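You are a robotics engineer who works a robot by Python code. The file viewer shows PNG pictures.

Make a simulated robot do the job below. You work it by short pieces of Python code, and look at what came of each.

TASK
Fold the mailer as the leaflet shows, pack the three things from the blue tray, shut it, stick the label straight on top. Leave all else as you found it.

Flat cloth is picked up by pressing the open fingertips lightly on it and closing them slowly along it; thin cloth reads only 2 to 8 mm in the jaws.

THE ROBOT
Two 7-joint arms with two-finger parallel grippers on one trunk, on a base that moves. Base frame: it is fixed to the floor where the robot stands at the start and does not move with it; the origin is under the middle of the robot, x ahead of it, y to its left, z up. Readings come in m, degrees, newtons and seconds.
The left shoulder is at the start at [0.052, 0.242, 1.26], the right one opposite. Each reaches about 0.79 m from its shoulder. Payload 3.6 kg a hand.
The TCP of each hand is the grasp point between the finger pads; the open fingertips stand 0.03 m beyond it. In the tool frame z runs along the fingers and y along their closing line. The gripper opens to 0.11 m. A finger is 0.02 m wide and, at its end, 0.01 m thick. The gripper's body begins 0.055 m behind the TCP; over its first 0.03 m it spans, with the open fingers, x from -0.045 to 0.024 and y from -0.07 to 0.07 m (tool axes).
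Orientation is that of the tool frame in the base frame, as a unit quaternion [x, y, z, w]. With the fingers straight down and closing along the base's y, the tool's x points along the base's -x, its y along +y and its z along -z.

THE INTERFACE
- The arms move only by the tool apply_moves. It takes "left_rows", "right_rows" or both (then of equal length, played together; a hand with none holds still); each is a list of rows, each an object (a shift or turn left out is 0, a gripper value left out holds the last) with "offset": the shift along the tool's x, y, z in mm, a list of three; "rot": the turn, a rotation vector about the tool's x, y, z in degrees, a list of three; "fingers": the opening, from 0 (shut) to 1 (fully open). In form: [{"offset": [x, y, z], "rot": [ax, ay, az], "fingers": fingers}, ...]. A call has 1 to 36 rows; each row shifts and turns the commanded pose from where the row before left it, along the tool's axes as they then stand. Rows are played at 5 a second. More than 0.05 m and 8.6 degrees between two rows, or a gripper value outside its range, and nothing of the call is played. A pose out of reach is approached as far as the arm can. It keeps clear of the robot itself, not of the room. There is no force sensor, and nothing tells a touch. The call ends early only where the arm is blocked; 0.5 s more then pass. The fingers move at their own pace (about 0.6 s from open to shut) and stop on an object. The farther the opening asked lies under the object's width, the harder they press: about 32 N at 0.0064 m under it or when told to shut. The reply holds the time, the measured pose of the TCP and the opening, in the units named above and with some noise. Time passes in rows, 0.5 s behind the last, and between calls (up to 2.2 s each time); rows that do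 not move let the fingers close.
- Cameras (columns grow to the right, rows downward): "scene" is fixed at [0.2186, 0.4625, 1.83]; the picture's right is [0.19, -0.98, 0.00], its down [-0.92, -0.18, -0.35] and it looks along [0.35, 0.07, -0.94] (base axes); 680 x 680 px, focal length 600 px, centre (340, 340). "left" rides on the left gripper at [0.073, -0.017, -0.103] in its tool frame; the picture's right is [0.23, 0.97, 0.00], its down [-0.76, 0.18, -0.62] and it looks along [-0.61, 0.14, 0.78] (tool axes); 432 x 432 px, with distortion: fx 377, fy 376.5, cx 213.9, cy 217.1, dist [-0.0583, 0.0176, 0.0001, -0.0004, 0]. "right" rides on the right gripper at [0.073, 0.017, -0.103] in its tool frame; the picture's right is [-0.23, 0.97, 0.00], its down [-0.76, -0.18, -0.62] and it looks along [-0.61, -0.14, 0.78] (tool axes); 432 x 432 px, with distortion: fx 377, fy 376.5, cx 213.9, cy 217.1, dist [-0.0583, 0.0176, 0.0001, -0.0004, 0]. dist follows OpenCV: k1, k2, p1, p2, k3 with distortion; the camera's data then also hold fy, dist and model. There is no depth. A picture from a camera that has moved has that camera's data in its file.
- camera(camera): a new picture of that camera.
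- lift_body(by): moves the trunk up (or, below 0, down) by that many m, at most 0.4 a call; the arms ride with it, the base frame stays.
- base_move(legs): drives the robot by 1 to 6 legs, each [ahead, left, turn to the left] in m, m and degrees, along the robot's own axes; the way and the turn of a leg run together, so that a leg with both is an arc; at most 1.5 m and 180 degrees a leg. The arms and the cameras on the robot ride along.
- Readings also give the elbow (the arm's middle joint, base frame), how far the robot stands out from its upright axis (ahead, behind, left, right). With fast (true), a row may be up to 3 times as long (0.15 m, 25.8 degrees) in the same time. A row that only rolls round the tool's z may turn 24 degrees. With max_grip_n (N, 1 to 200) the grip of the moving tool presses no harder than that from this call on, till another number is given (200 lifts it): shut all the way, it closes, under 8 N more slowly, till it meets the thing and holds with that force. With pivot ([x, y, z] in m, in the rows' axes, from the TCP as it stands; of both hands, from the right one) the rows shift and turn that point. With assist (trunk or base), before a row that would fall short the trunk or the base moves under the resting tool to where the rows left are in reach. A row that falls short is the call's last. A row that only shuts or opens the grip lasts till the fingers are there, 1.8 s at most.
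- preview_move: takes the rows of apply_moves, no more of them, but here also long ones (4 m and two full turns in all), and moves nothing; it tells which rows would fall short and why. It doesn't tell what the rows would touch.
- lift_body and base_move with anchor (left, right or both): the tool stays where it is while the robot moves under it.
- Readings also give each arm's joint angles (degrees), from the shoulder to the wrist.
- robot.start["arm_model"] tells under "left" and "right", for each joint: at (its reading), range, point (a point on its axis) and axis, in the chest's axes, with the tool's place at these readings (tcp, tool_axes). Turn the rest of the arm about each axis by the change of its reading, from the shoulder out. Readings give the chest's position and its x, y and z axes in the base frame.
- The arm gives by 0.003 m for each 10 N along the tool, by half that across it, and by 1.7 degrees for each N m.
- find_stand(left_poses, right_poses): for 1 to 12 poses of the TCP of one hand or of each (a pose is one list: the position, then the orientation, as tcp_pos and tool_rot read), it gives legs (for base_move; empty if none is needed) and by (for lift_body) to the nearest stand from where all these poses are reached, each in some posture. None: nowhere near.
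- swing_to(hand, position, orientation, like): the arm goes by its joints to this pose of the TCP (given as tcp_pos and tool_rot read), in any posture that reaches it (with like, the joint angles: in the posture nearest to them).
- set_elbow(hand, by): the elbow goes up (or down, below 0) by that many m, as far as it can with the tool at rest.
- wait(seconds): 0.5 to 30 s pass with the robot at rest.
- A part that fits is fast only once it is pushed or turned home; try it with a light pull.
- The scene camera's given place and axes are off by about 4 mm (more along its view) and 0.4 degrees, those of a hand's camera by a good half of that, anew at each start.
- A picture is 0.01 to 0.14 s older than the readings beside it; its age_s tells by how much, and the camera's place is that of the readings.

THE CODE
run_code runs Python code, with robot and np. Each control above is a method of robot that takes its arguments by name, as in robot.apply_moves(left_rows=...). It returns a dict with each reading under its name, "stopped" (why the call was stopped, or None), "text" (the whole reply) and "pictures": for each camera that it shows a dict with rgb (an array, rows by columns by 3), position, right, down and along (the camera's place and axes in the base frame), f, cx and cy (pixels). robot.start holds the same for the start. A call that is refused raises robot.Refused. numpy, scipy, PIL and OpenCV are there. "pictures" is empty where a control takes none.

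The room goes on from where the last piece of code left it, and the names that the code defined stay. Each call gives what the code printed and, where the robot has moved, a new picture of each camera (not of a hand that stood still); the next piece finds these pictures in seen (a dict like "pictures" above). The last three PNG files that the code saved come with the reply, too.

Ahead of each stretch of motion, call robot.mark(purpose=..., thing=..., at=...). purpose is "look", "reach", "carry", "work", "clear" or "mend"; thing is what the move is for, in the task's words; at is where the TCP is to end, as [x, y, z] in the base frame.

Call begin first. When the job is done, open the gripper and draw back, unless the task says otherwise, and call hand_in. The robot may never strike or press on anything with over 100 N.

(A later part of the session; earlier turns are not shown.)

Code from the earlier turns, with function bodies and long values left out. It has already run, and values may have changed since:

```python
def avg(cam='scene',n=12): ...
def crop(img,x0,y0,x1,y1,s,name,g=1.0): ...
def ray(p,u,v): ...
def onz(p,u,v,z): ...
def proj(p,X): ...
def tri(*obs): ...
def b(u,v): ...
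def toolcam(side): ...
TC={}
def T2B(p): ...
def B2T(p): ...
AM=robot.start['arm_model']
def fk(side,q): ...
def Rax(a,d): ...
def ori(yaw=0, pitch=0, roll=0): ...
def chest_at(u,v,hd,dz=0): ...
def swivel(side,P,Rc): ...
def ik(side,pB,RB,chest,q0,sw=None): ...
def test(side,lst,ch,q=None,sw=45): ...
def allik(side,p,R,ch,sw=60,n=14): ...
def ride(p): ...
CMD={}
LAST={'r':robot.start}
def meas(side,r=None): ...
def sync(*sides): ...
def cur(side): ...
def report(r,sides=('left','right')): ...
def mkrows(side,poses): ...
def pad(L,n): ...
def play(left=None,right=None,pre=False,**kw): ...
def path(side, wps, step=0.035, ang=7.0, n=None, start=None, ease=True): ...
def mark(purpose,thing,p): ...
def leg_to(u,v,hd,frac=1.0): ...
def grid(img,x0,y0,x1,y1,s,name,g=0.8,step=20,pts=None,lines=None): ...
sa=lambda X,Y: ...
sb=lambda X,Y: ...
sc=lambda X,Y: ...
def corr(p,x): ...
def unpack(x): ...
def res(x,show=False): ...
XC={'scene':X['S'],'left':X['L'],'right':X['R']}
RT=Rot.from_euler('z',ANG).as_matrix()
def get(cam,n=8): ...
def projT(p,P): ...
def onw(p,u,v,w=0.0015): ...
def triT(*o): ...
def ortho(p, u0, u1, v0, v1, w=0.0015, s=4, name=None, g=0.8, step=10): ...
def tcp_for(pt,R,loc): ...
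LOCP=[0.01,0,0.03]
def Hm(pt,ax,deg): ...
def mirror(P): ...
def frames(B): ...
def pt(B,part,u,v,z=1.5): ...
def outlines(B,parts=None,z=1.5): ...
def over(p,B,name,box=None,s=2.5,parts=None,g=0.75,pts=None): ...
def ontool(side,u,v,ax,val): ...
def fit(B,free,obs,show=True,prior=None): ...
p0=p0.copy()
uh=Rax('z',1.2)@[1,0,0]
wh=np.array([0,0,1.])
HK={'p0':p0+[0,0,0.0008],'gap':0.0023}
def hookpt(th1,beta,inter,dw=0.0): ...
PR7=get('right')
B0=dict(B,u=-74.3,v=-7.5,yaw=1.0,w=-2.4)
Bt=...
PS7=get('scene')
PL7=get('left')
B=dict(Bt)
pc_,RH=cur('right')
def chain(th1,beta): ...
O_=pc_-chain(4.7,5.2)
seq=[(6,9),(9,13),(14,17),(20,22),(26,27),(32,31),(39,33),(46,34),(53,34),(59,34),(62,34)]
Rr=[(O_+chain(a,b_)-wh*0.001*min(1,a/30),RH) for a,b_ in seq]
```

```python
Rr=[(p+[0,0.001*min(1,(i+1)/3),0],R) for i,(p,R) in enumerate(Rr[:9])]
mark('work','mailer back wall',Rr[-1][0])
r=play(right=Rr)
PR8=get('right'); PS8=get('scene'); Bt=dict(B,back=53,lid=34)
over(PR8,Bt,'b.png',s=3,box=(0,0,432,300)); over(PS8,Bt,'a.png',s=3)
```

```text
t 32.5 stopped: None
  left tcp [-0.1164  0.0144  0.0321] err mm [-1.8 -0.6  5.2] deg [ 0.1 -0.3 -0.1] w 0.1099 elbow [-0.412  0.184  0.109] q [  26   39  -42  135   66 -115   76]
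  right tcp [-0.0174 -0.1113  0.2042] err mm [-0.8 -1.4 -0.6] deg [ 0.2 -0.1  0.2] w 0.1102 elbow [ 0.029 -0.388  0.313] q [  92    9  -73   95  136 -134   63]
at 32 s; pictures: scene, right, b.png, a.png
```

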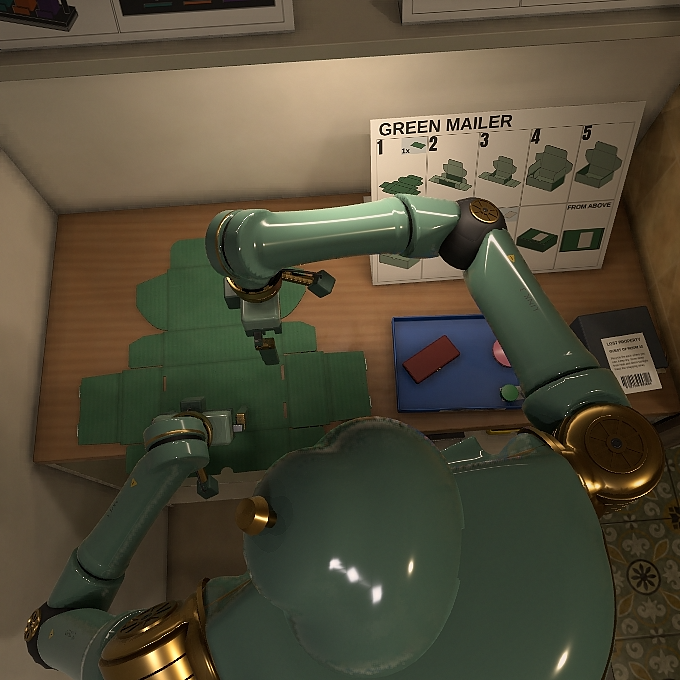

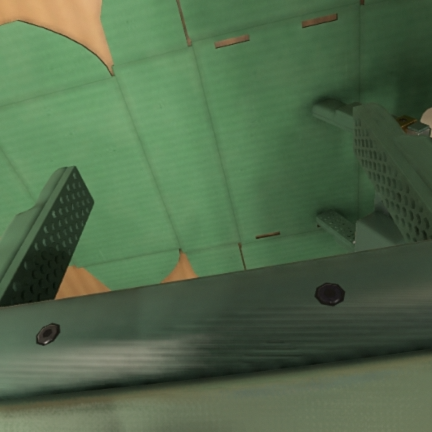

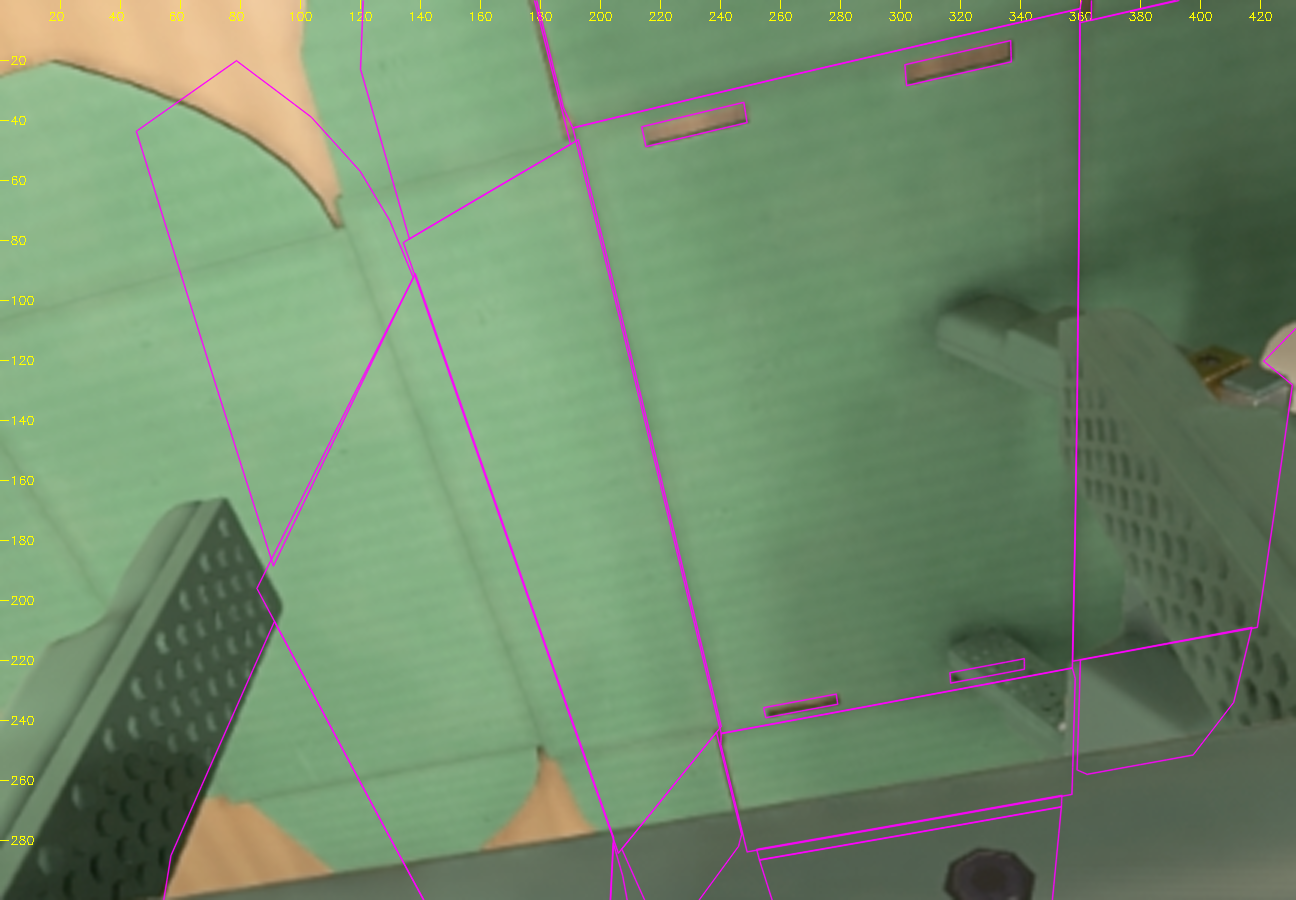

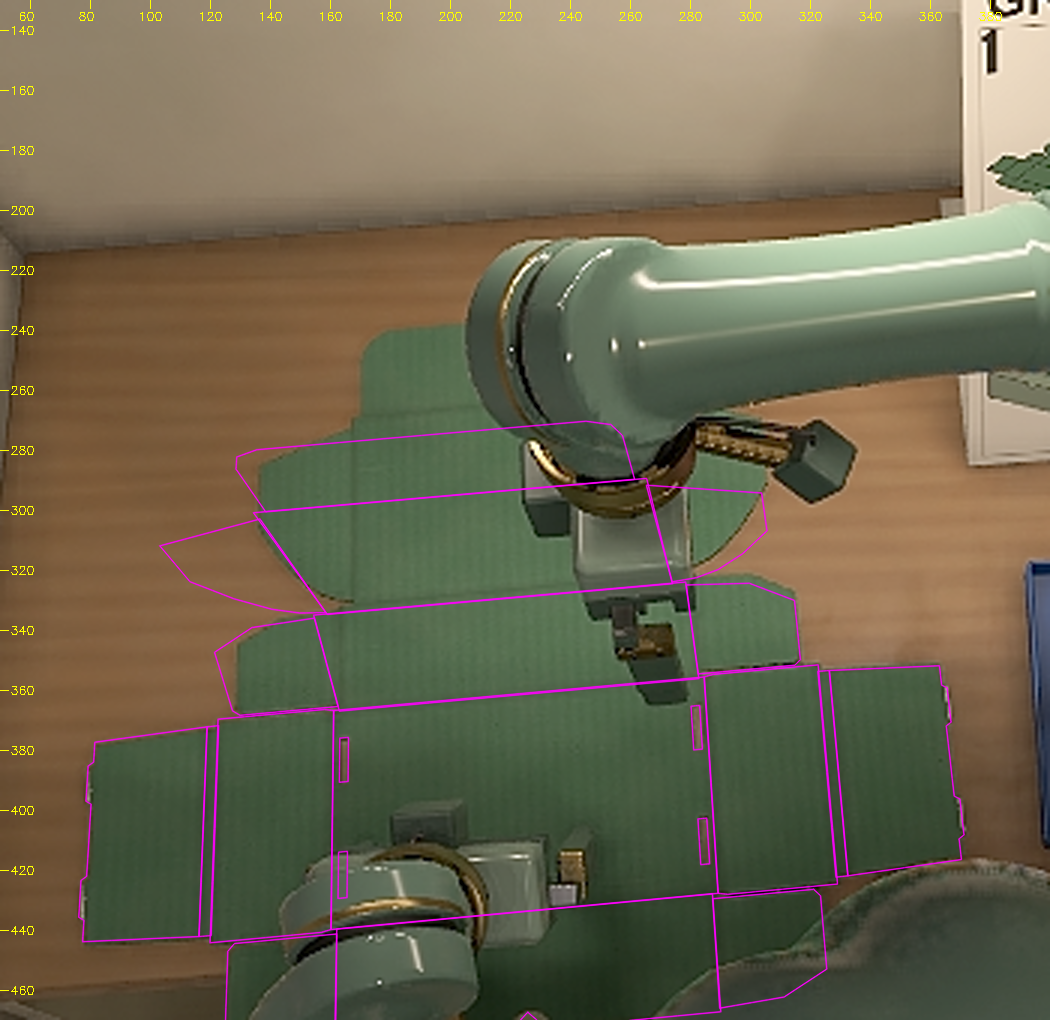

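```python
B=dict(B,back=0,lid=0)
tg=np.array([0.1308,-0.1068,0.0335])
mark('mend','mailer lid',tg)
Rr=path('right',[(tg+[-0.02,-0.002,0.05],RH),(tg+[0,0,0.008],RH),(tg,RH)],step=0.042)
r=play(right=Rr)
PR6=get('right'); over(PR6,B,'b.png',s=6,box=(0,110,200,260))
def tipof(side,sg,x=0.0):
    p,R=meas(side); return B2T(p+R@[x,sg*LAST['r'][side+'_width']/2,0.03])
print(tipof('right',-1,-0.01))
```

```text
t 34.3 stopped: None
  left tcp [-0.1164  0.0144  0.0321] err mm [-1.8 -0.6  5.2] deg [ 0.1 -0.3 -0.1] w 0.1099 elbow [-0.413  0.186  0.113] q [  26   39  -42  135   66 -115   76]
  right tcp [ 0.1309 -0.1085  0.0341] err mm [ 0.1 -1.7  0.6] deg [0.2 0.  0.2] w 0.1102 elbow [-0.015 -0.354  0.214] q [  70    0  -56   52   90 -120   11]
[ 0.1846 -0.0967  0.0022]
at 34 s; pictures: scene, right, b.png
```

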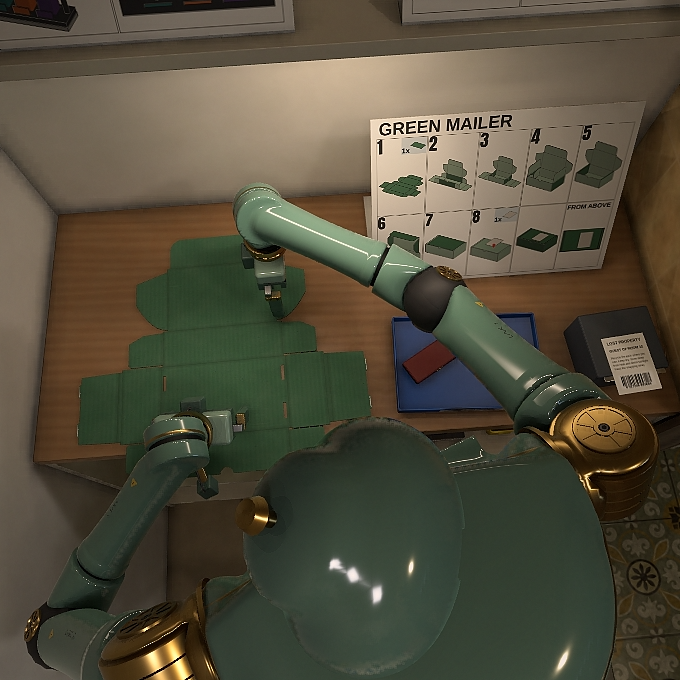

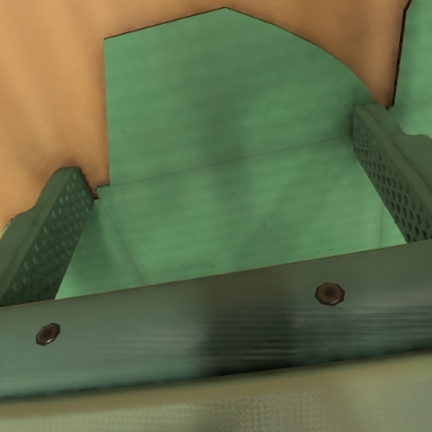

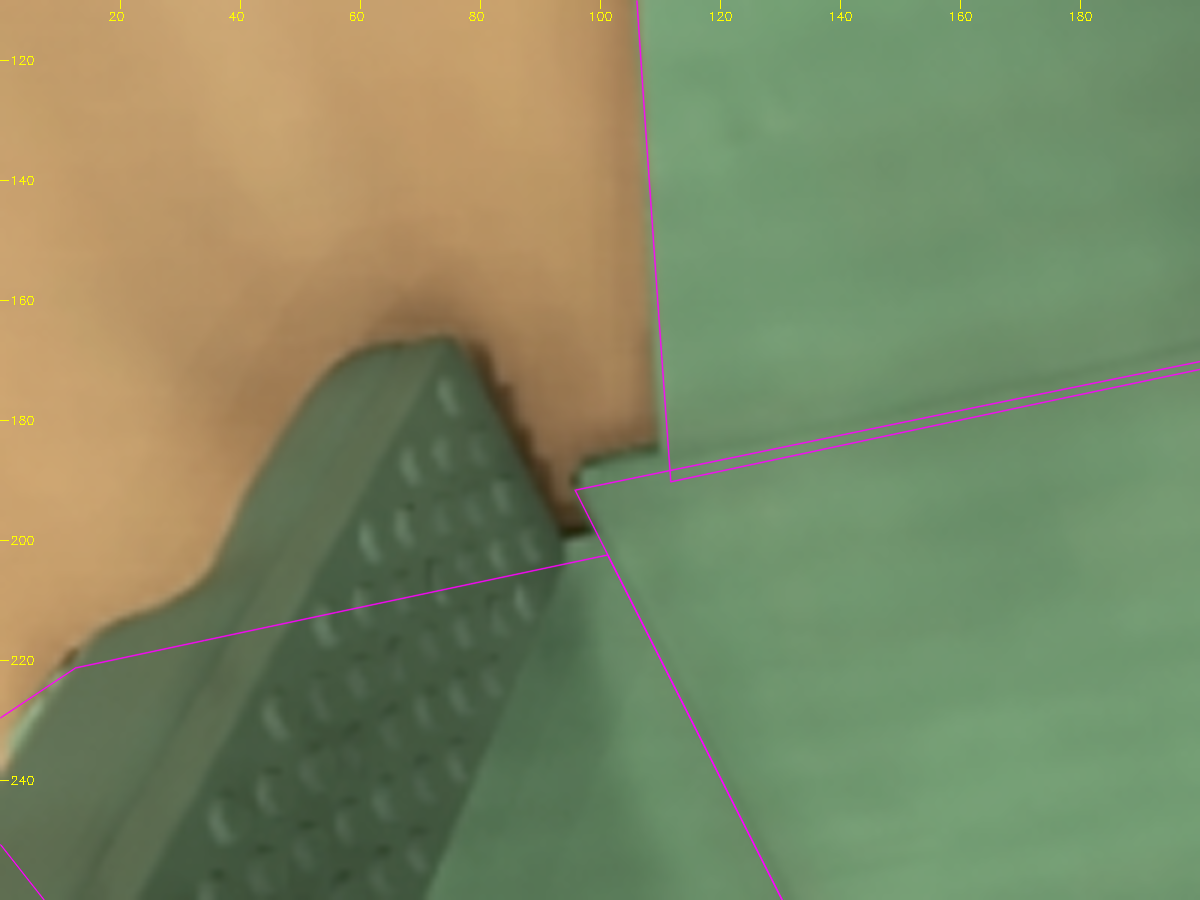

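```python
def rel(side,p,uv,w):
    # a point at height w seen at uv, against the same camera's view of things fixed to the tool
    return onw(p,uv[0],uv[1],w)*1000
def tipcam(side,p,uv):
    # fingertip corner from its pixel: tool plane z=0.03
    o,d=ray(corr(TC[side],XC[side]),*uv); X_=o+d*(0.03-o[2])/d[2]; c=corr(TC[side],XC[side]); M=np.array([c['right'],c['down'],c['along']]); Mw=np.array([p['right'],p['down'],p['along']])
    return B2T(p['position']+Mw.T@M@(X_-c['position']))*1000
print('inner',tipcam('right',PR6,(94,202)),'outer',tipcam('right',PR6,(75.3,166)))
for w in (-0.001,0.0): print(w,'lid corner',rel('right',PR6,(95.7,188.3),w),'tuck edge',rel('right',PR6,(96,199.6),w))
```

```text
inner [182.8405 -98.9202   1.7333] outer [ 183.2352 -117.5916    1.7396]
-0.001 lid corner [ 180.6164 -103.901    -1.    ] tuck edge [182.8037 -98.234   -1.    ]
0.0 lid corner [ 180.1545 -104.4796    0.    ] tuck edge [182.3259 -98.8538   0.    ]
at 34 s; pictures: none, as the robot has not moved
```

```python
p,RH=cur('right'); HK={'p0':np.array([p[0],p[1]-0.001,0.0297]),'gap':0.0024}
Rr=[(hookpt(0,0,-0.0024,0.0015),RH),(hookpt(0,0,-0.002,-0.0008),RH),(hookpt(0,0,0.0005,-0.0008),RH),(hookpt(0,0,0.002,-0.0007),RH),(hookpt(0,0.4,0.003),RH)]+[(hookpt(0,b_,0.0032),RH) for b_ in (1.5,4,9,16,24,30)]
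mark('work','mailer lid',Rr[-1][0])
r=play(right=Rr)
PR7=get('right'); over(PR7,dict(B,lid=30),'b.png',s=3,box=(0,0,432,300))
```

```text
t 36.9 stopped: None
  left tcp [-0.1166  0.0142  0.0321] err mm [-1.9 -0.8  5.2] deg [ 0.1 -0.1 -0.6] w 0.11 elbow [-0.413  0.184  0.11 ] q [  26   39  -42  135   66 -115   76]
  right tcp [ 0.114  -0.1119  0.0932] err mm [ 5.4 -3.7  1.5] deg [-0.3 -1.2 -0.7] w 0.1102 elbow [-0.006 -0.369  0.227] q [  73    3  -57   66  103 -133   28]
at 37 s; pictures: scene, right, b.png
```

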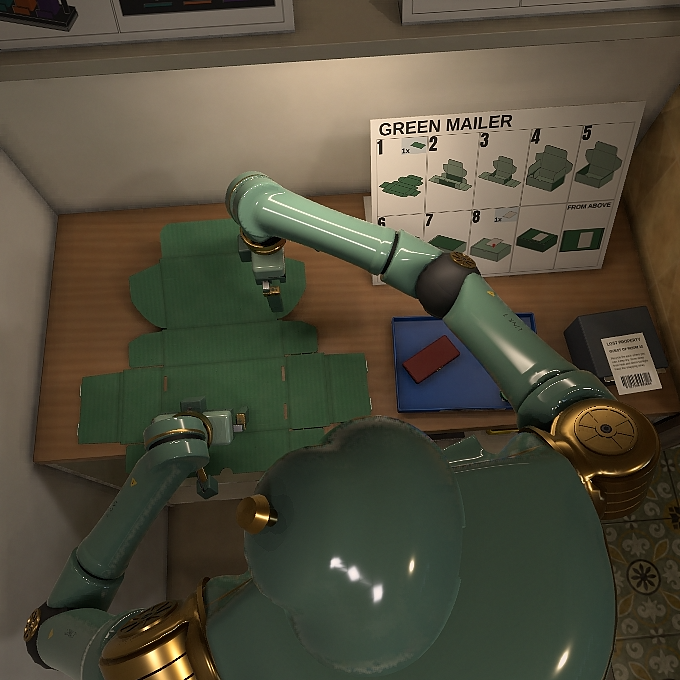

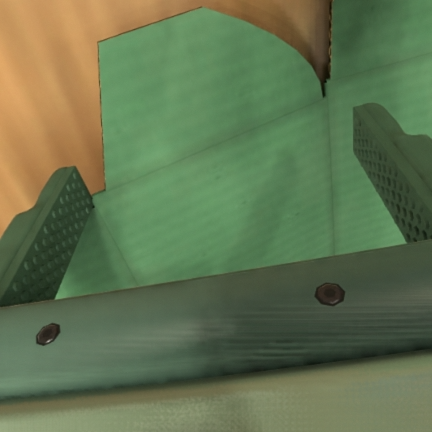

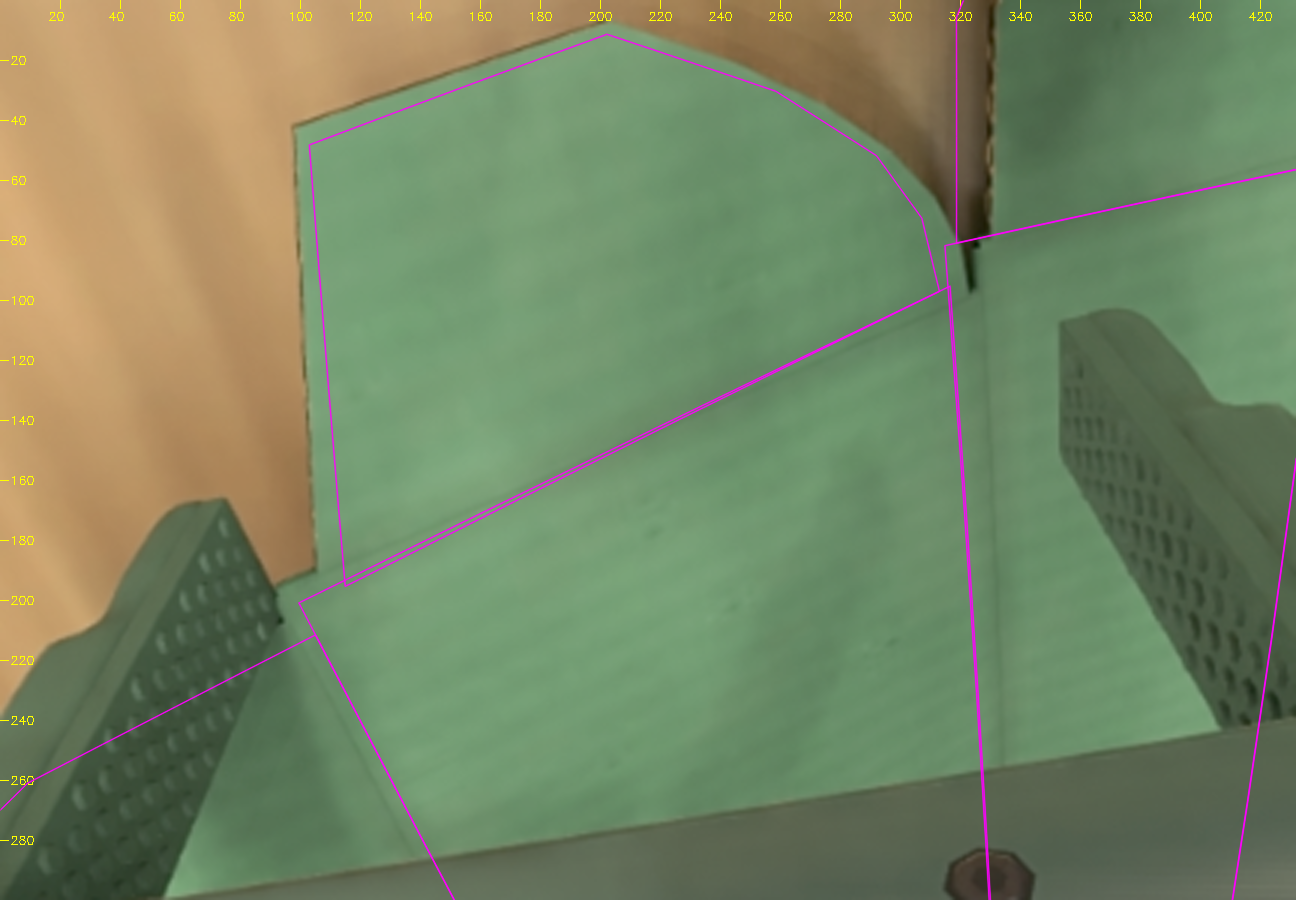

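```python
PS7=get('scene')
obs=[(PR7,'wingR',(228,-154),(97.7,43)),(PR7,'wingR',(185,-154),(203.5,7.7)),(PR7,'wingR',(247,-97.5),(105.5,190)),(PR7,'lid',(254,-98),(92.3,195.5)),(PR7,'earBR',(128,-104.5),(331,79)),(PR7,'lid',(132.5,-97),(323,97))]
Bt=fit(dict(B,lid=25,back=3),['back','lid','u','v','yaw'],obs,prior={'u':0.5,'v':0.5,'yaw':1})
over(PS7,Bt,'a.png',s=3); over(PR7,Bt,'b.png',s=3,box=(0,0,432,300))
```

```text
{'back': 8.65, 'lid': 15.61, 'u': -76.68, 'v': -10.42, 'yaw': 0.76} res [-0.6 -0.4 -0.4 -1.3  2.6 -0.1  0.3  0.1 -1.   2.5  0.3  1.5]
at 37 s; pictures: a.png, b.png
```

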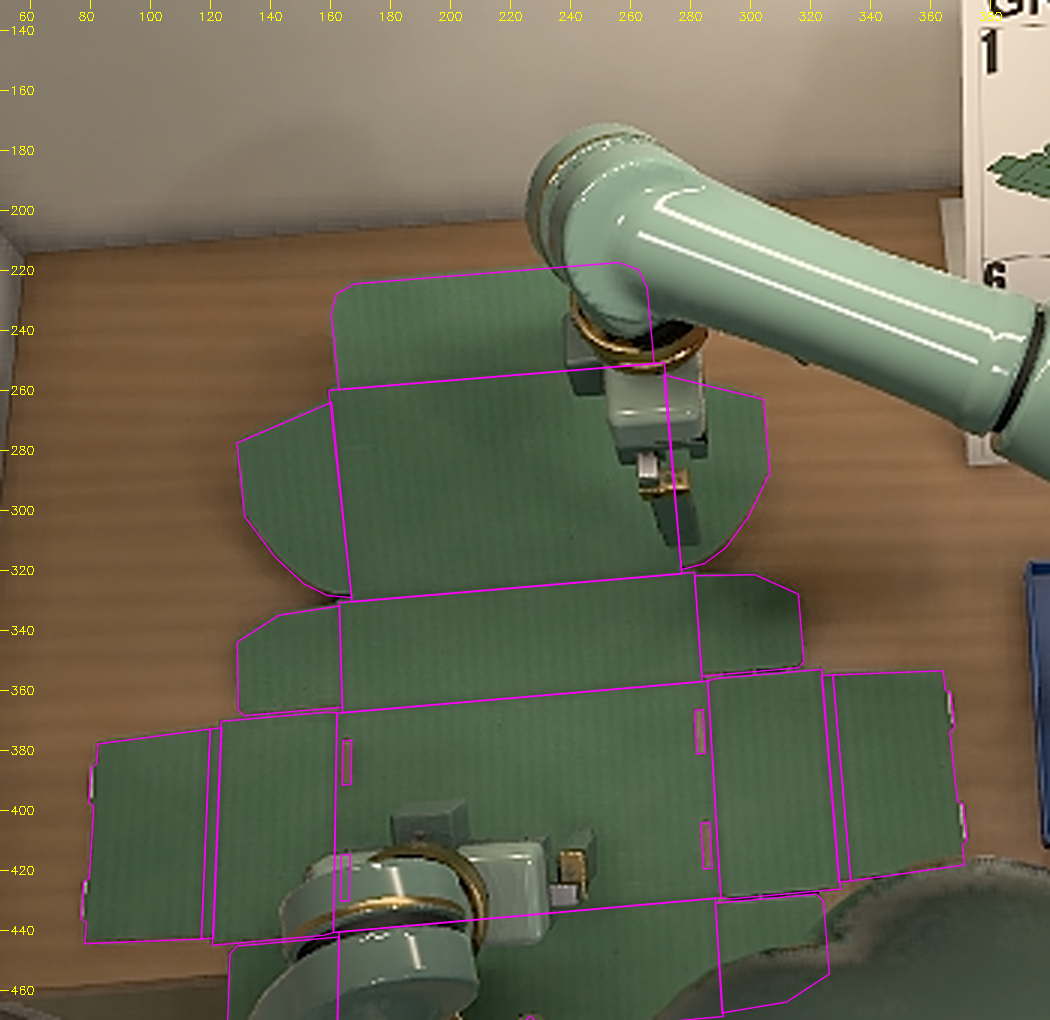

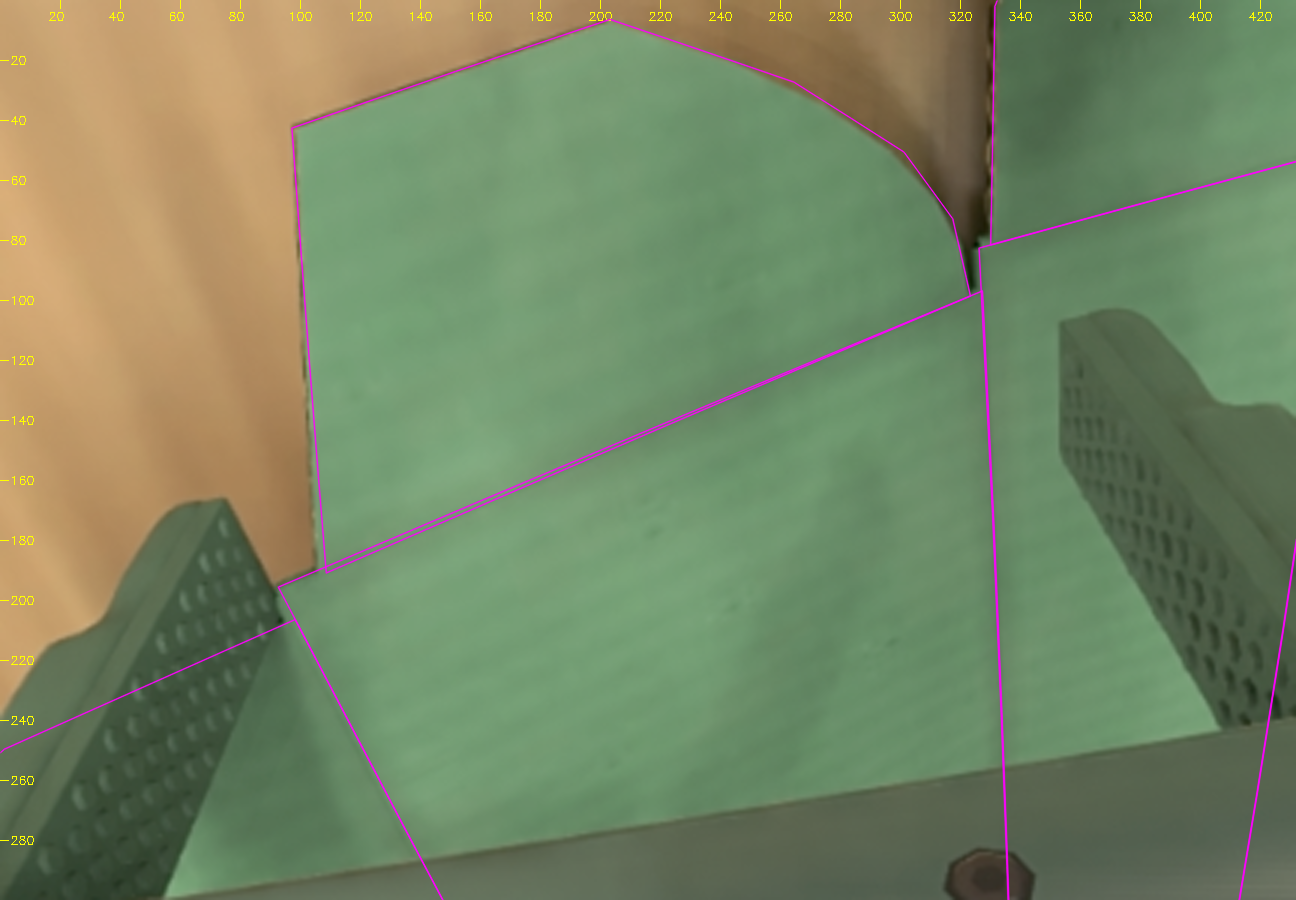

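```python
B=dict(Bt); uh=Rax('z',0.7)@[1,0,0]
pc_,RH=cur('right')
def cpos(a,b_,d):
    c=chain(a,b_); return c*(1-d/np.linalg.norm(c))
O_=pc_-cpos(8.65,15.6,0.005)
seq=[(10,18),(13,22),(18,26),(24,30),(30,33),(34,35)]
Rr=[(O_+cpos(a,b_,0.005)+[0,0.0005,0],RH) for a,b_ in seq]
mark('work','mailer back wall',Rr[-1][0])
r=play(right=Rr)
PR7=get('right'); PS7=get('scene'); Bt=dict(B,back=34,lid=35); over(PR7,Bt,'b.png',s=3,box=(0,0,432,300)); over(PS7,Bt,'a.png',s=3)
```

```text
t 39.1 stopped: None
  left tcp [-0.1168  0.0142  0.0321] err mm [-2.1 -0.8  5.2] deg [ 0.  -0.2 -0.3] w 0.11 elbow [-0.414  0.183  0.112] q [  26   39  -42  135   66 -115   76]
  right tcp [ 0.0315 -0.1115  0.1813] err mm [ 0.  -2.8  0.4] deg [0.2 0.  0.2] w 0.1102 elbow [ 0.023 -0.385  0.284] q [  85    8  -68   86  130 -139   55]
at 39 s; pictures: scene, right, b.png, a.png
```

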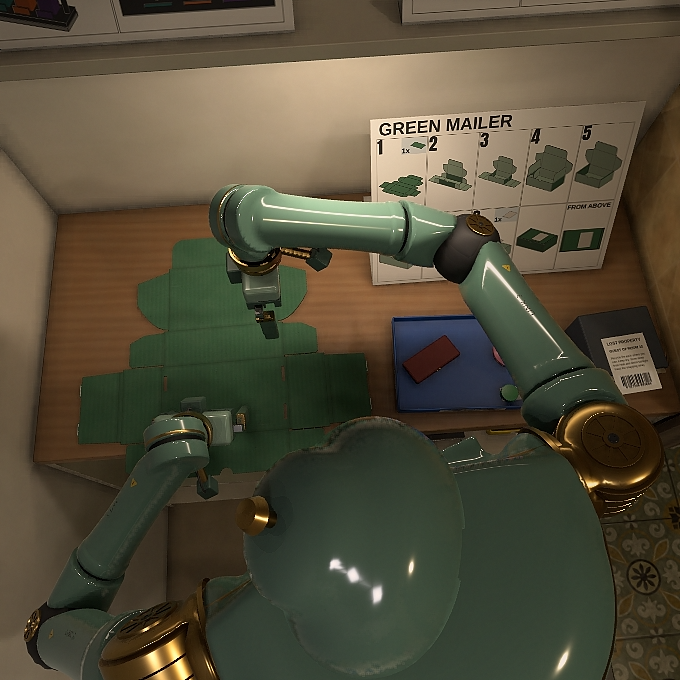

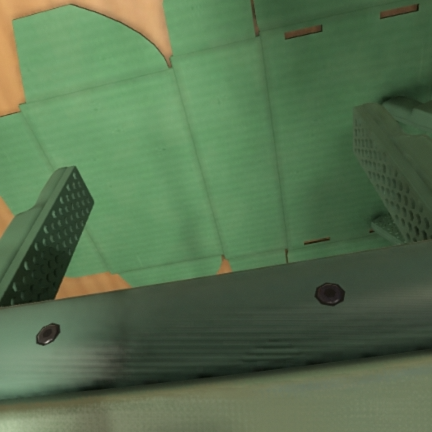

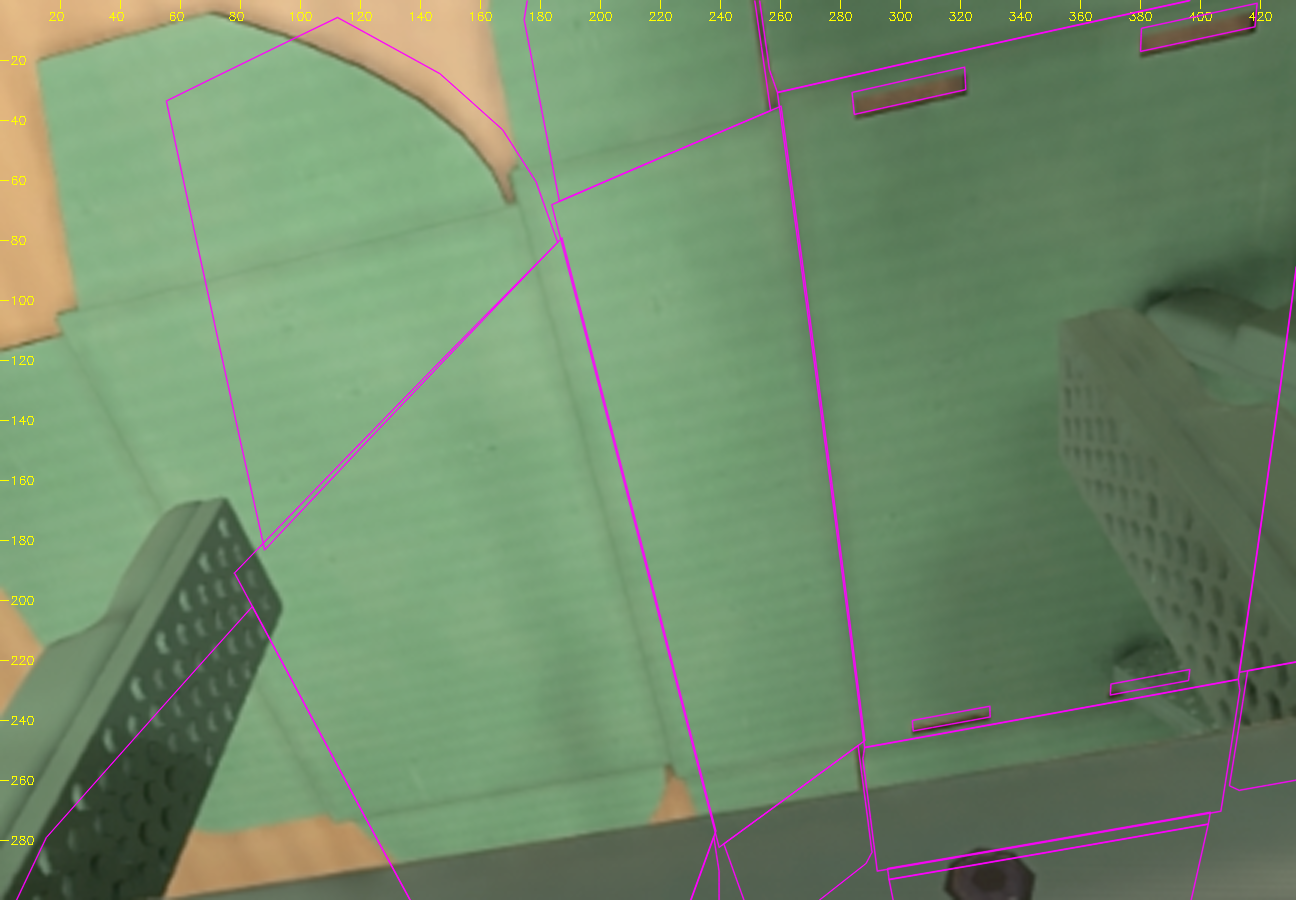

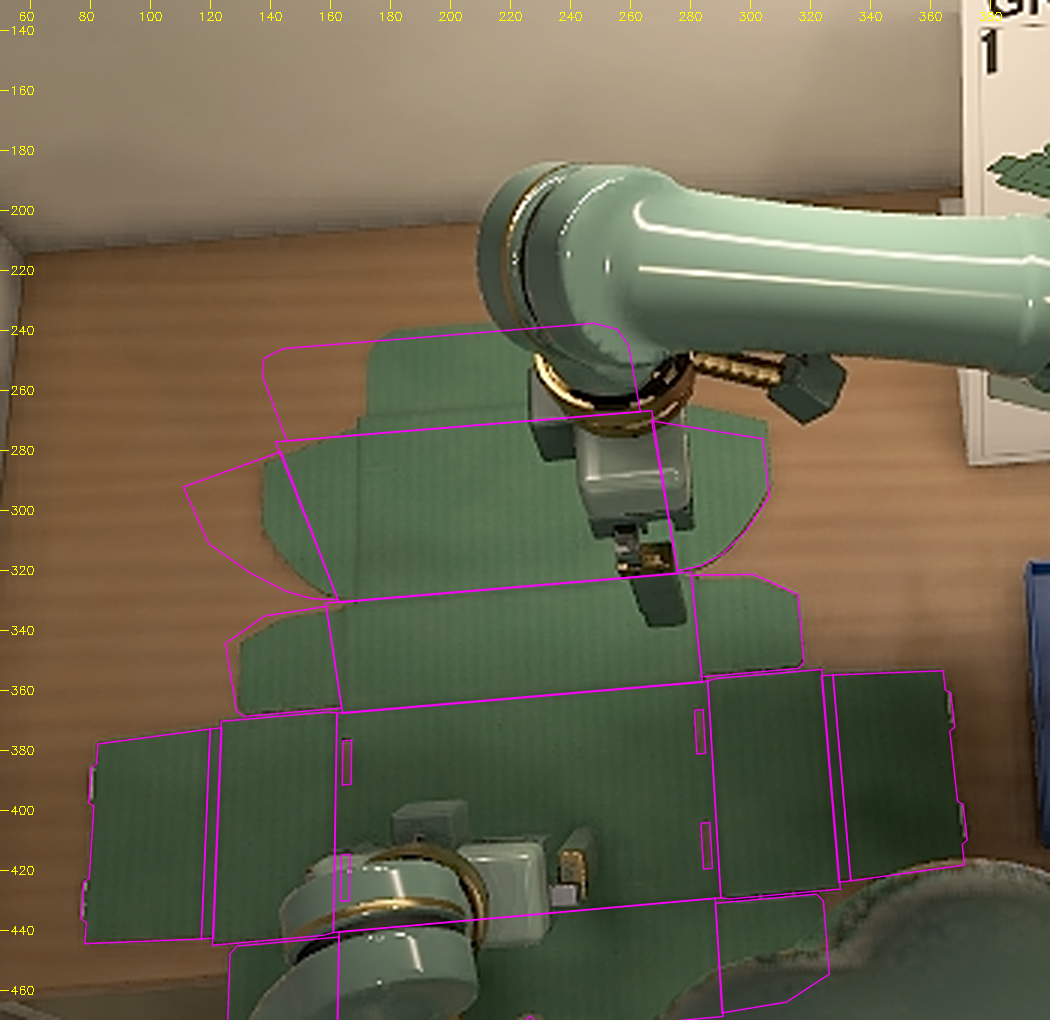

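```python
def chestnow():
    r=LAST['r']; return np.array(r['chest position']),np.array(r['chest axes']).T
def shift_chest(du=0,dv=0,dh=0,up=False):
    pc,Rc=chestnow(); x,y,h=LAST['r']['robot x, y, heading']; c=np.array([x,y,0]); Rz=Rax('z',dh)
    if up: pc=pc+Rax('z',h)@[-0.019,0,0.079]; Rc=Rc@Rax('y',-3.5)
    return c+Rz@(pc-c)+RT@[du,dv,0],Rz@Rc
B=dict(B,back=0,lid=0)
print('shoulders',[B2T(chestnow()[0]+chestnow()[1]@np.array(AM[s]['point'][1])) for s in ('left','right')])
def wallgrip(B,th,v,psi,depth=38,side='left'):
    # grip on the front wall at fold angle th; psi>0: fingers point to the right within the wall's plane
    F=frames(dict(B,front=th))['front']; Rw=F[:3,:3]
    z=Rw@[np.cos(np.radians(psi)),-np.sin(np.radians(psi)),0]; y=Rw@[0,0,1.0]*(1 if side=='left' else -1); x=np.cross(y,z)
    tip=(F@[-129.7+depth,v,0.75,1])[:3]/1000; R=np.c_[x,y,z]; return tip-0.03*z,R
print(wallgrip(B,90,40,0)[1].round(2), ori(-90).round(2))
for nm,chx in (('now',chestnow()),('back.1',shift_chest(-0.10)),('back.1 up',shift_chest(-0.10,up=True))):
  for psi in (0,25):
    print(nm,psi)
    test('left',[(str(th),)+wallgrip(B,th,40,psi) for th in (60,30,0)],chx,np.array([26,39,-42,135,66,-115,0.]),sw=50)
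    test('left',[(str(th),)+wallgrip(B,th,40,psi) for th in (90,120,140)],chx,np.array([26,39,-42,135,66,-115,0.]),sw=55)
```

```text
shoulders [array([-0.4394, -0.0211,  0.347 ]), array([-0.2733, -0.4751,  0.3469])]
[[-0.01  1.    0.  ]
 [ 1.    0.01  0.  ]
 [ 0.    0.   -1.  ]] [[-0.  1.  0.]
 [ 1.  0.  0.]
 [ 0.  0. -1.]]
now 0
left 60 [  11.   44.  -31.  144.   61. -109.  -20.] err 15.5 sw 49 elbow [-0.478  0.185  0.114] d 0.242
left 30 [-31.  39. -16. 143.  -0. -44. -45.] err 0.0 sw 50 elbow [-0.632  0.112  0.138] d 0.244
left 0 [ -36.   25.  -12.  119.   14.   23. -106.] err 0.0 sw 49 elbow [-0.65   0.035  0.122] d 0.355
left 90 [  44.   40.  -48.  127.  117. -147.   16.] err 0.0 sw 55 elbow [-0.349  0.207  0.152] d 0.319
left 120 [  65.   31.  -68.   96.  157. -164.   30.] err 0.0 sw 67 elbow [-0.26   0.188  0.199] d 0.446
left 140 [  87.   20. -108.   72.  164. -136.   -5.] err 5.8 sw 102 elbow [-0.19   0.155  0.278] d 0.521
now 25
left 60 [ -3.  42.  -4. 137.  88. -91. -54.] err 0.0 sw 50 elbow [-0.53   0.167  0.113] d 0.277
left 30 [ -28.   27.    9.  133.   86.  -55. -113.] err 0.0 sw 50 elbow [-0.624  0.067  0.109] d 0.291
left 0 [ -26.    4.   18.  113.  128.  -70. -172.] err 0.0 sw 33 elbow [-0.594 -0.047  0.076] d 0.382
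left 90 [  32.   46.  -31.  120.  118. -120.  -18.] err 0.0 sw 55 elbow [-0.404  0.218  0.148] d 0.351
left 120 [  51.   34.  -47.   92.  154. -153.   12.] err 0.0 sw 55 elbow [-0.308  0.195  0.162] d 0.461
left 140 [  73.   31.  -84.   71.  164. -136.   -3.] err 12.2 sw 83 elbow [-0.247  0.195  0.227] d 0.522
back.1 0
left 60 [  32.   39.  -43.  130.   64. -108.  -18.] err 0.0 sw 50 elbow [-0.487  0.189  0.12 ] d 0.309
left 30 [  4.  43. -37. 133.   7. -58. -29.] err 0.0 sw 50 elbow [-0.607  0.169  0.107] d 0.294
left 0 [ -5.  39. -39. 112. -88. -35.  38.] err 0.0 sw 50 elbow [-0.639  0.136  0.095] d 0.383
left 90 [  57.   29.  -54.  105.  110. -139.    2.] err 0.0 sw 55 elbow [-0.376  0.18   0.171] d 0.414
left 120 [  73.   14.  -68.   63.  149. -164.   13.] err 0.0 sw 65 elbow [-0.292  0.124  0.221] d 0.541
left 140 [  81.  -11.  -96.    7.  164. -164.  -17.] err 16.4 sw -88 elbow [-0.241 -0.007  0.252] d 0.602
back.1 25
left 60 [ 23.  42. -25. 120.  87. -87. -50.] err 0.0 sw 50 elbow [-0.526  0.195  0.12 ] d 0.351
left 30 [ -3.  39. -13. 123.  72. -45. -94.] err 0.0 sw 50 elbow [-0.627  0.15   0.099] d 0.339
left 0 [ -8.  34. -17. 105. -42.  29. -39.] err 0.0 sw 53 elbow [-0.645  0.119  0.087] d 0.412
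left 90 [  52.   36.  -45.   98.  116. -116.  -25.] err 0.0 sw 55 elbow [-0.414  0.203  0.168] d 0.439
left 120 [  67.   19.  -54.   59.  148. -151.   -3.] err 0.0 sw 55 elbow [-0.318  0.145  0.201] d 0.552
left 140 [  78.   -0.  -71.   11.  164. -164.   -9.] err 19.7 sw 55 elbow [-0.252  0.052  0.246] d 0.603
back.1 up 0
left 60 [ 24.  36. -46. 116.  49. -89. -30.] err 0.0 sw 50 elbow [-0.517  0.166  0.184] d 0.366
left 30 [  2.  39. -41. 116.  -7. -43. -27.] err 0.0 sw 50 elbow [-0.614  0.146  0.172] d 0.369
left 0 [  -2.   32.  -45.   91. -107.  -40.   63.] err 0.0 sw 51 elbow [-0.62   0.109  0.152] d 0.464
left 90 [  48.   27.  -57.   93.   91. -121.  -17.] err 0.0 sw 55 elbow [-0.401  0.156  0.227] d 0.457
left 120 [  64.    4.  -61.   40.  113. -143.  -21.] err 0.0 sw 55 elbow [-0.299  0.063  0.275] d 0.583
left 140 [  69.   -9.  -61.   11.  111. -145.  -32.] err 46.9 sw 59 elbow [-0.27   0.     0.305] d 0.603
back.1 up 25
left 60 [ 18.  38. -30. 106.  80. -75. -65.] err 0.0 sw 50 elbow [-0.541  0.169  0.184] d 0.408
left 30 [  -2.   35.  -20.  105.   81.  -35. -116.] err 0.0 sw 50 elbow [-0.623  0.131  0.165] d 0.410
left 0 [ -3.  29. -24.  82. -34.  42. -59.] err 0.0 sw 51 elbow [-0.617  0.099  0.147] d 0.490
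left 90 [  45.   32.  -48.   84.  105. -105.  -41.] err 0.0 sw 55 elbow [-0.427  0.175  0.226] d 0.485
left 120 [  65.    7.  -56.   28.  125. -134.  -36.] err 0.0 sw 55 elbow [-0.302  0.083  0.283] d 0.596
left 140 [  69.   -0.  -62.   11.  133. -142.  -30.] err 50.6 sw 61 elbow [-0.28   0.046  0.3  ] d 0.603
at 39 s; pictures: none, as the robot has not moved
```

```python
mark('reach','mailer front wall',[-0.19,0.02,0.03])
r=robot.lift_body(by=0.08,anchor='right'); LAST['r']=r; report(r); print(r['chest position'])
Rl,Rr_=CMD['left'][1],CMD['right'][1]; sync(); 
PL9=get('left'); PR9=get('right'); PS9=get('scene')
over(PL9,dict(B,w=-1),'b.png',s=3,box=(0,0,432,300)); over(PS9,B,'a.png',s=3)
```

```text
t 41.0 stopped: None
  left tcp [-0.1143  0.0146  0.1061] err mm [ 0.3 -0.4 79.2] deg [-0.1 -0.1  0.1] w 0.11 elbow [-0.412  0.193  0.212] q [  30   42  -50  130   66 -107   76]
  right tcp [ 0.0317 -0.1085  0.1809] err mm [0.2 0.2 0. ] deg [ 0.1 -0.   0.2] w 0.1102 elbow [-0.025 -0.383  0.303] q [  69    5  -62   78  111 -136   42]
[0.2062, 0.3914, 1.2614]
at 41 s; pictures: scene, left, b.png, a.png
```

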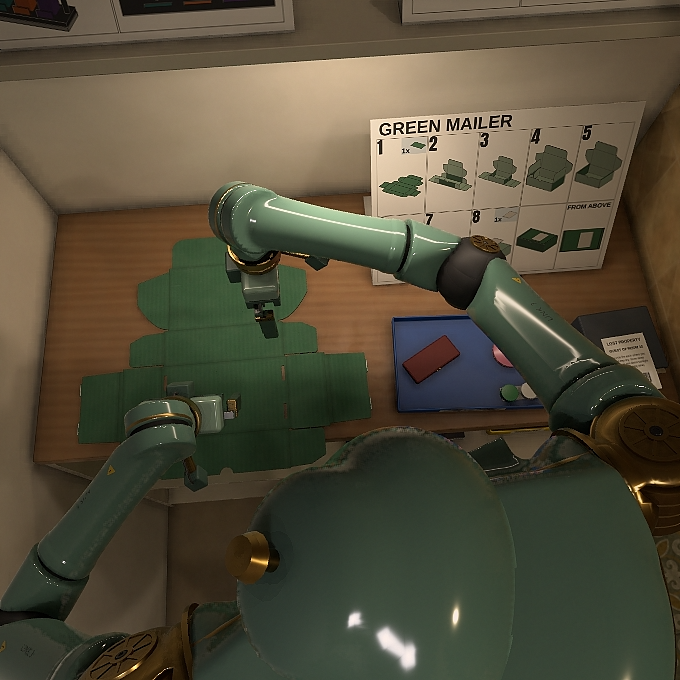

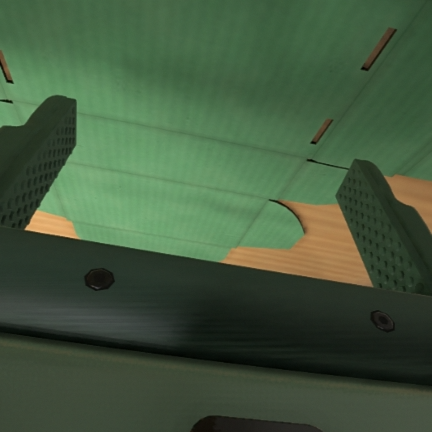

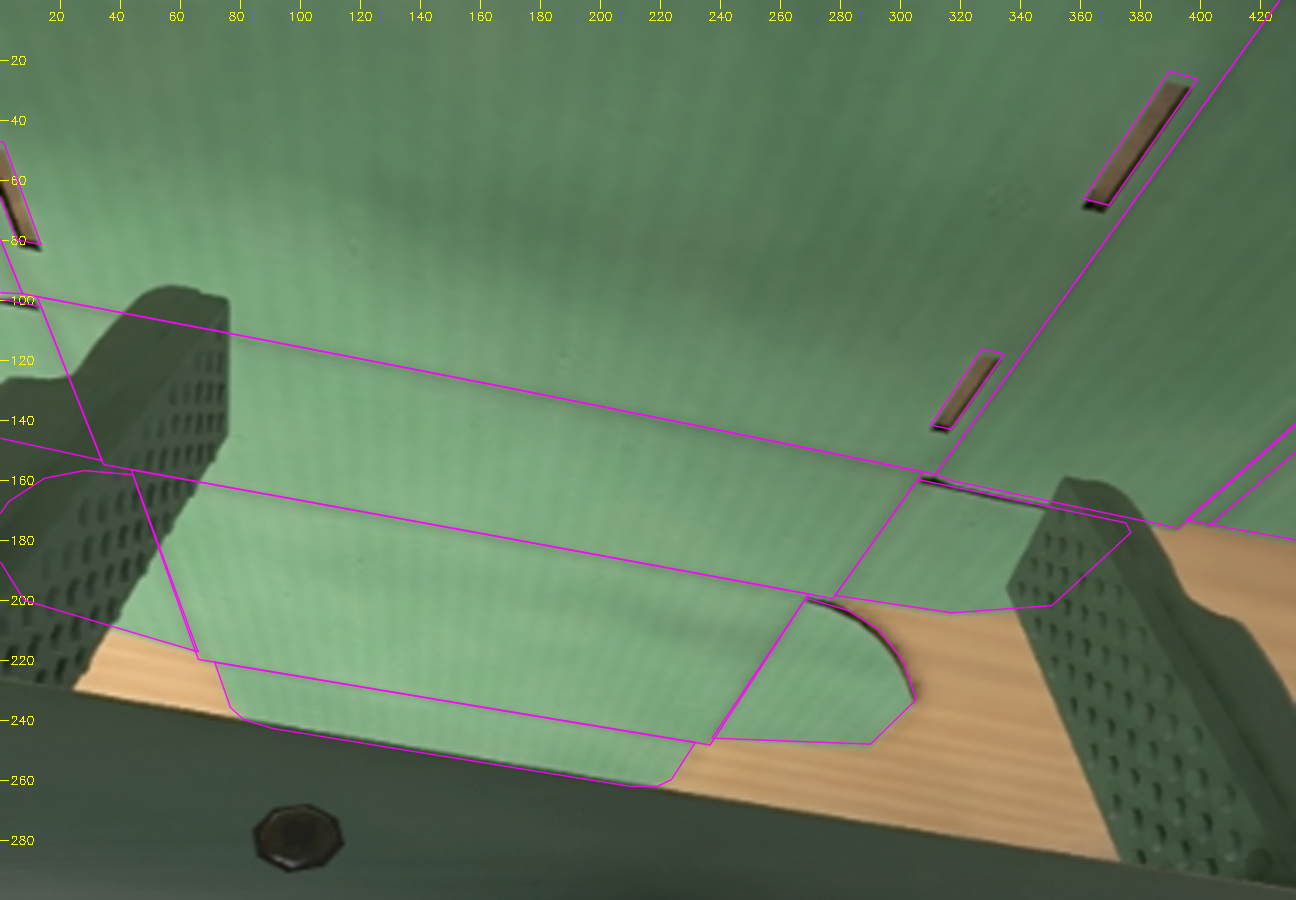

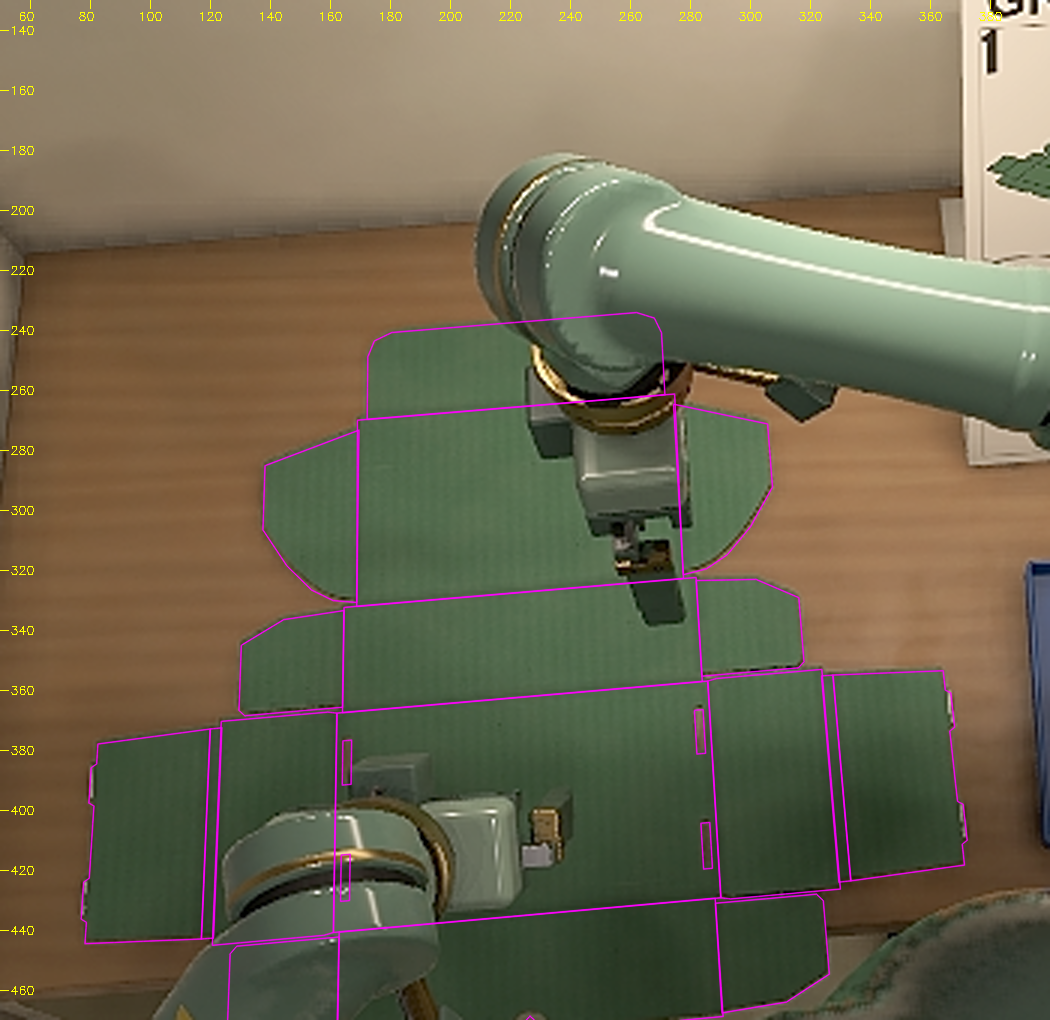

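```python
B=dict(B,u=-76,v=-10.5,yaw=0.7,w=-1.2,back=0,lid=0)
def track(side,poses,ch=None,show=True):
    ch=ch or chestnow(); q=np.array(LAST['r'][side+'_joint angles'],float); sw=swivel(side,fk(side,q)[2],ch[1]); E=[];Q=[];er=[]
    for ps in poses:
        q,e,P,s=ik(side,T2B(ps[0]),RT@ps[1],ch,q,sw); E.append(B2T(P[3]));Q.append(q);er.append(e)
    E=np.array(E);Q=np.array(Q)
    if show: print(side,'sw %.0f'%sw,'elbow min',E.min(0).round(3),'max',E.max(0).round(3),'err %.1f'%max(er),'q min',Q.min(0).round(0),'max',Q.max(0).round(0))
def fpush(th,ph,g=0.05,d=17,v=28,psi=20,clear=0):
    R=wallgrip(B,ph,v,psi)[1]
    if th<ph:
        e=pt(dict(B,front=th),'front',-129.7,v,0); dirn=frames(dict(B,front=ph))['front'][:3,0]; tip=e+dirn*d/1000
    else: tip=pt(dict(B,front=th),'front',-129.7+d,v,0)
    tip=tip-R[:,1]*clear/1000
    return (tcp_for(tip,R,[0,-g/2,0.03]),R,g/0.11)
s0=fpush(0,45,clear=7)
L=path('left',[(s0[0]-0.05*s0[1][:,2]+[0,0,0.01],s0[1],s0[2]),s0],step=0.035,ang=7.5)
RPR=ori(90.7,25,0); pinR=tcp_for(pt(B,'base',28,-28,1.5)+[0,0,-0.0055],RPR,LOCP)
Rr=path('right',[(pinR+[0,-0.004,0.03],RPR,0.45)],n=len(L)-3)+[(pinR+[0,0,0.012],RPR),(pinR+[0,0,0.004],RPR),(pinR,RPR)]
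seq=list(zip((0,7,17,28,40,52,64,76,88,98,107,113,115),(45,47,51,57,64,71,78,85,91,94,96,96,96)))
L2=[fpush(a,b_) for a,b_ in seq]
print(len(L)); track('left',L+L2); track('right',Rr); play(left=L+L2,right=Rr,pre=True)
print(np.array([x[0] for x in L]))
```

```text
16
left sw 55 elbow min [-0.652  0.078  0.193] max [-0.349  0.197  0.225] err 5.6 q min [ -34.   32.  -48.   97.   45. -117.  -94.] max [ 42.  49.   6. 144. 110. -48.  72.]
right sw 55 elbow min [-0.072 -0.415  0.219] max [-0.024 -0.385  0.3  ] err 0.0 q min [  52.    5.  -76.   79.   69. -134.   20.] max [ 69.   8. -63.  87. 110. -77.  41.]
left hand would fall short: row 5, 6 (row 5: joint 4 at its end (1 is at the shoulder); short by 0.007 m and 3.0 degrees; another posture of the arm reaches the last pose; with assist the robot looks for a place from which the rows are in reach)
[[-0.1252  0.0171  0.1061]
 [-0.1461  0.0221  0.1058]
 [-0.1671  0.027   0.105 ]
 [-0.1845  0.0311  0.1038]
 [-0.1986  0.0344  0.102 ]
 [-0.2098  0.037   0.0998]
 [-0.2184  0.0391  0.097 ]
 [-0.2248  0.0406  0.0936]
 [-0.2292  0.0416  0.0896]
 [-0.2321  0.0423  0.085 ]
 [-0.2338  0.0427  0.0797]
 [-0.2345  0.0429  0.0738]
 [-0.2348  0.0429  0.0671]
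 [-0.2317  0.0414  0.0569]
 [-0.2118  0.0314  0.032 ]
 [-0.2013  0.0262  0.0194]]
at 41 s; pictures: scene
```

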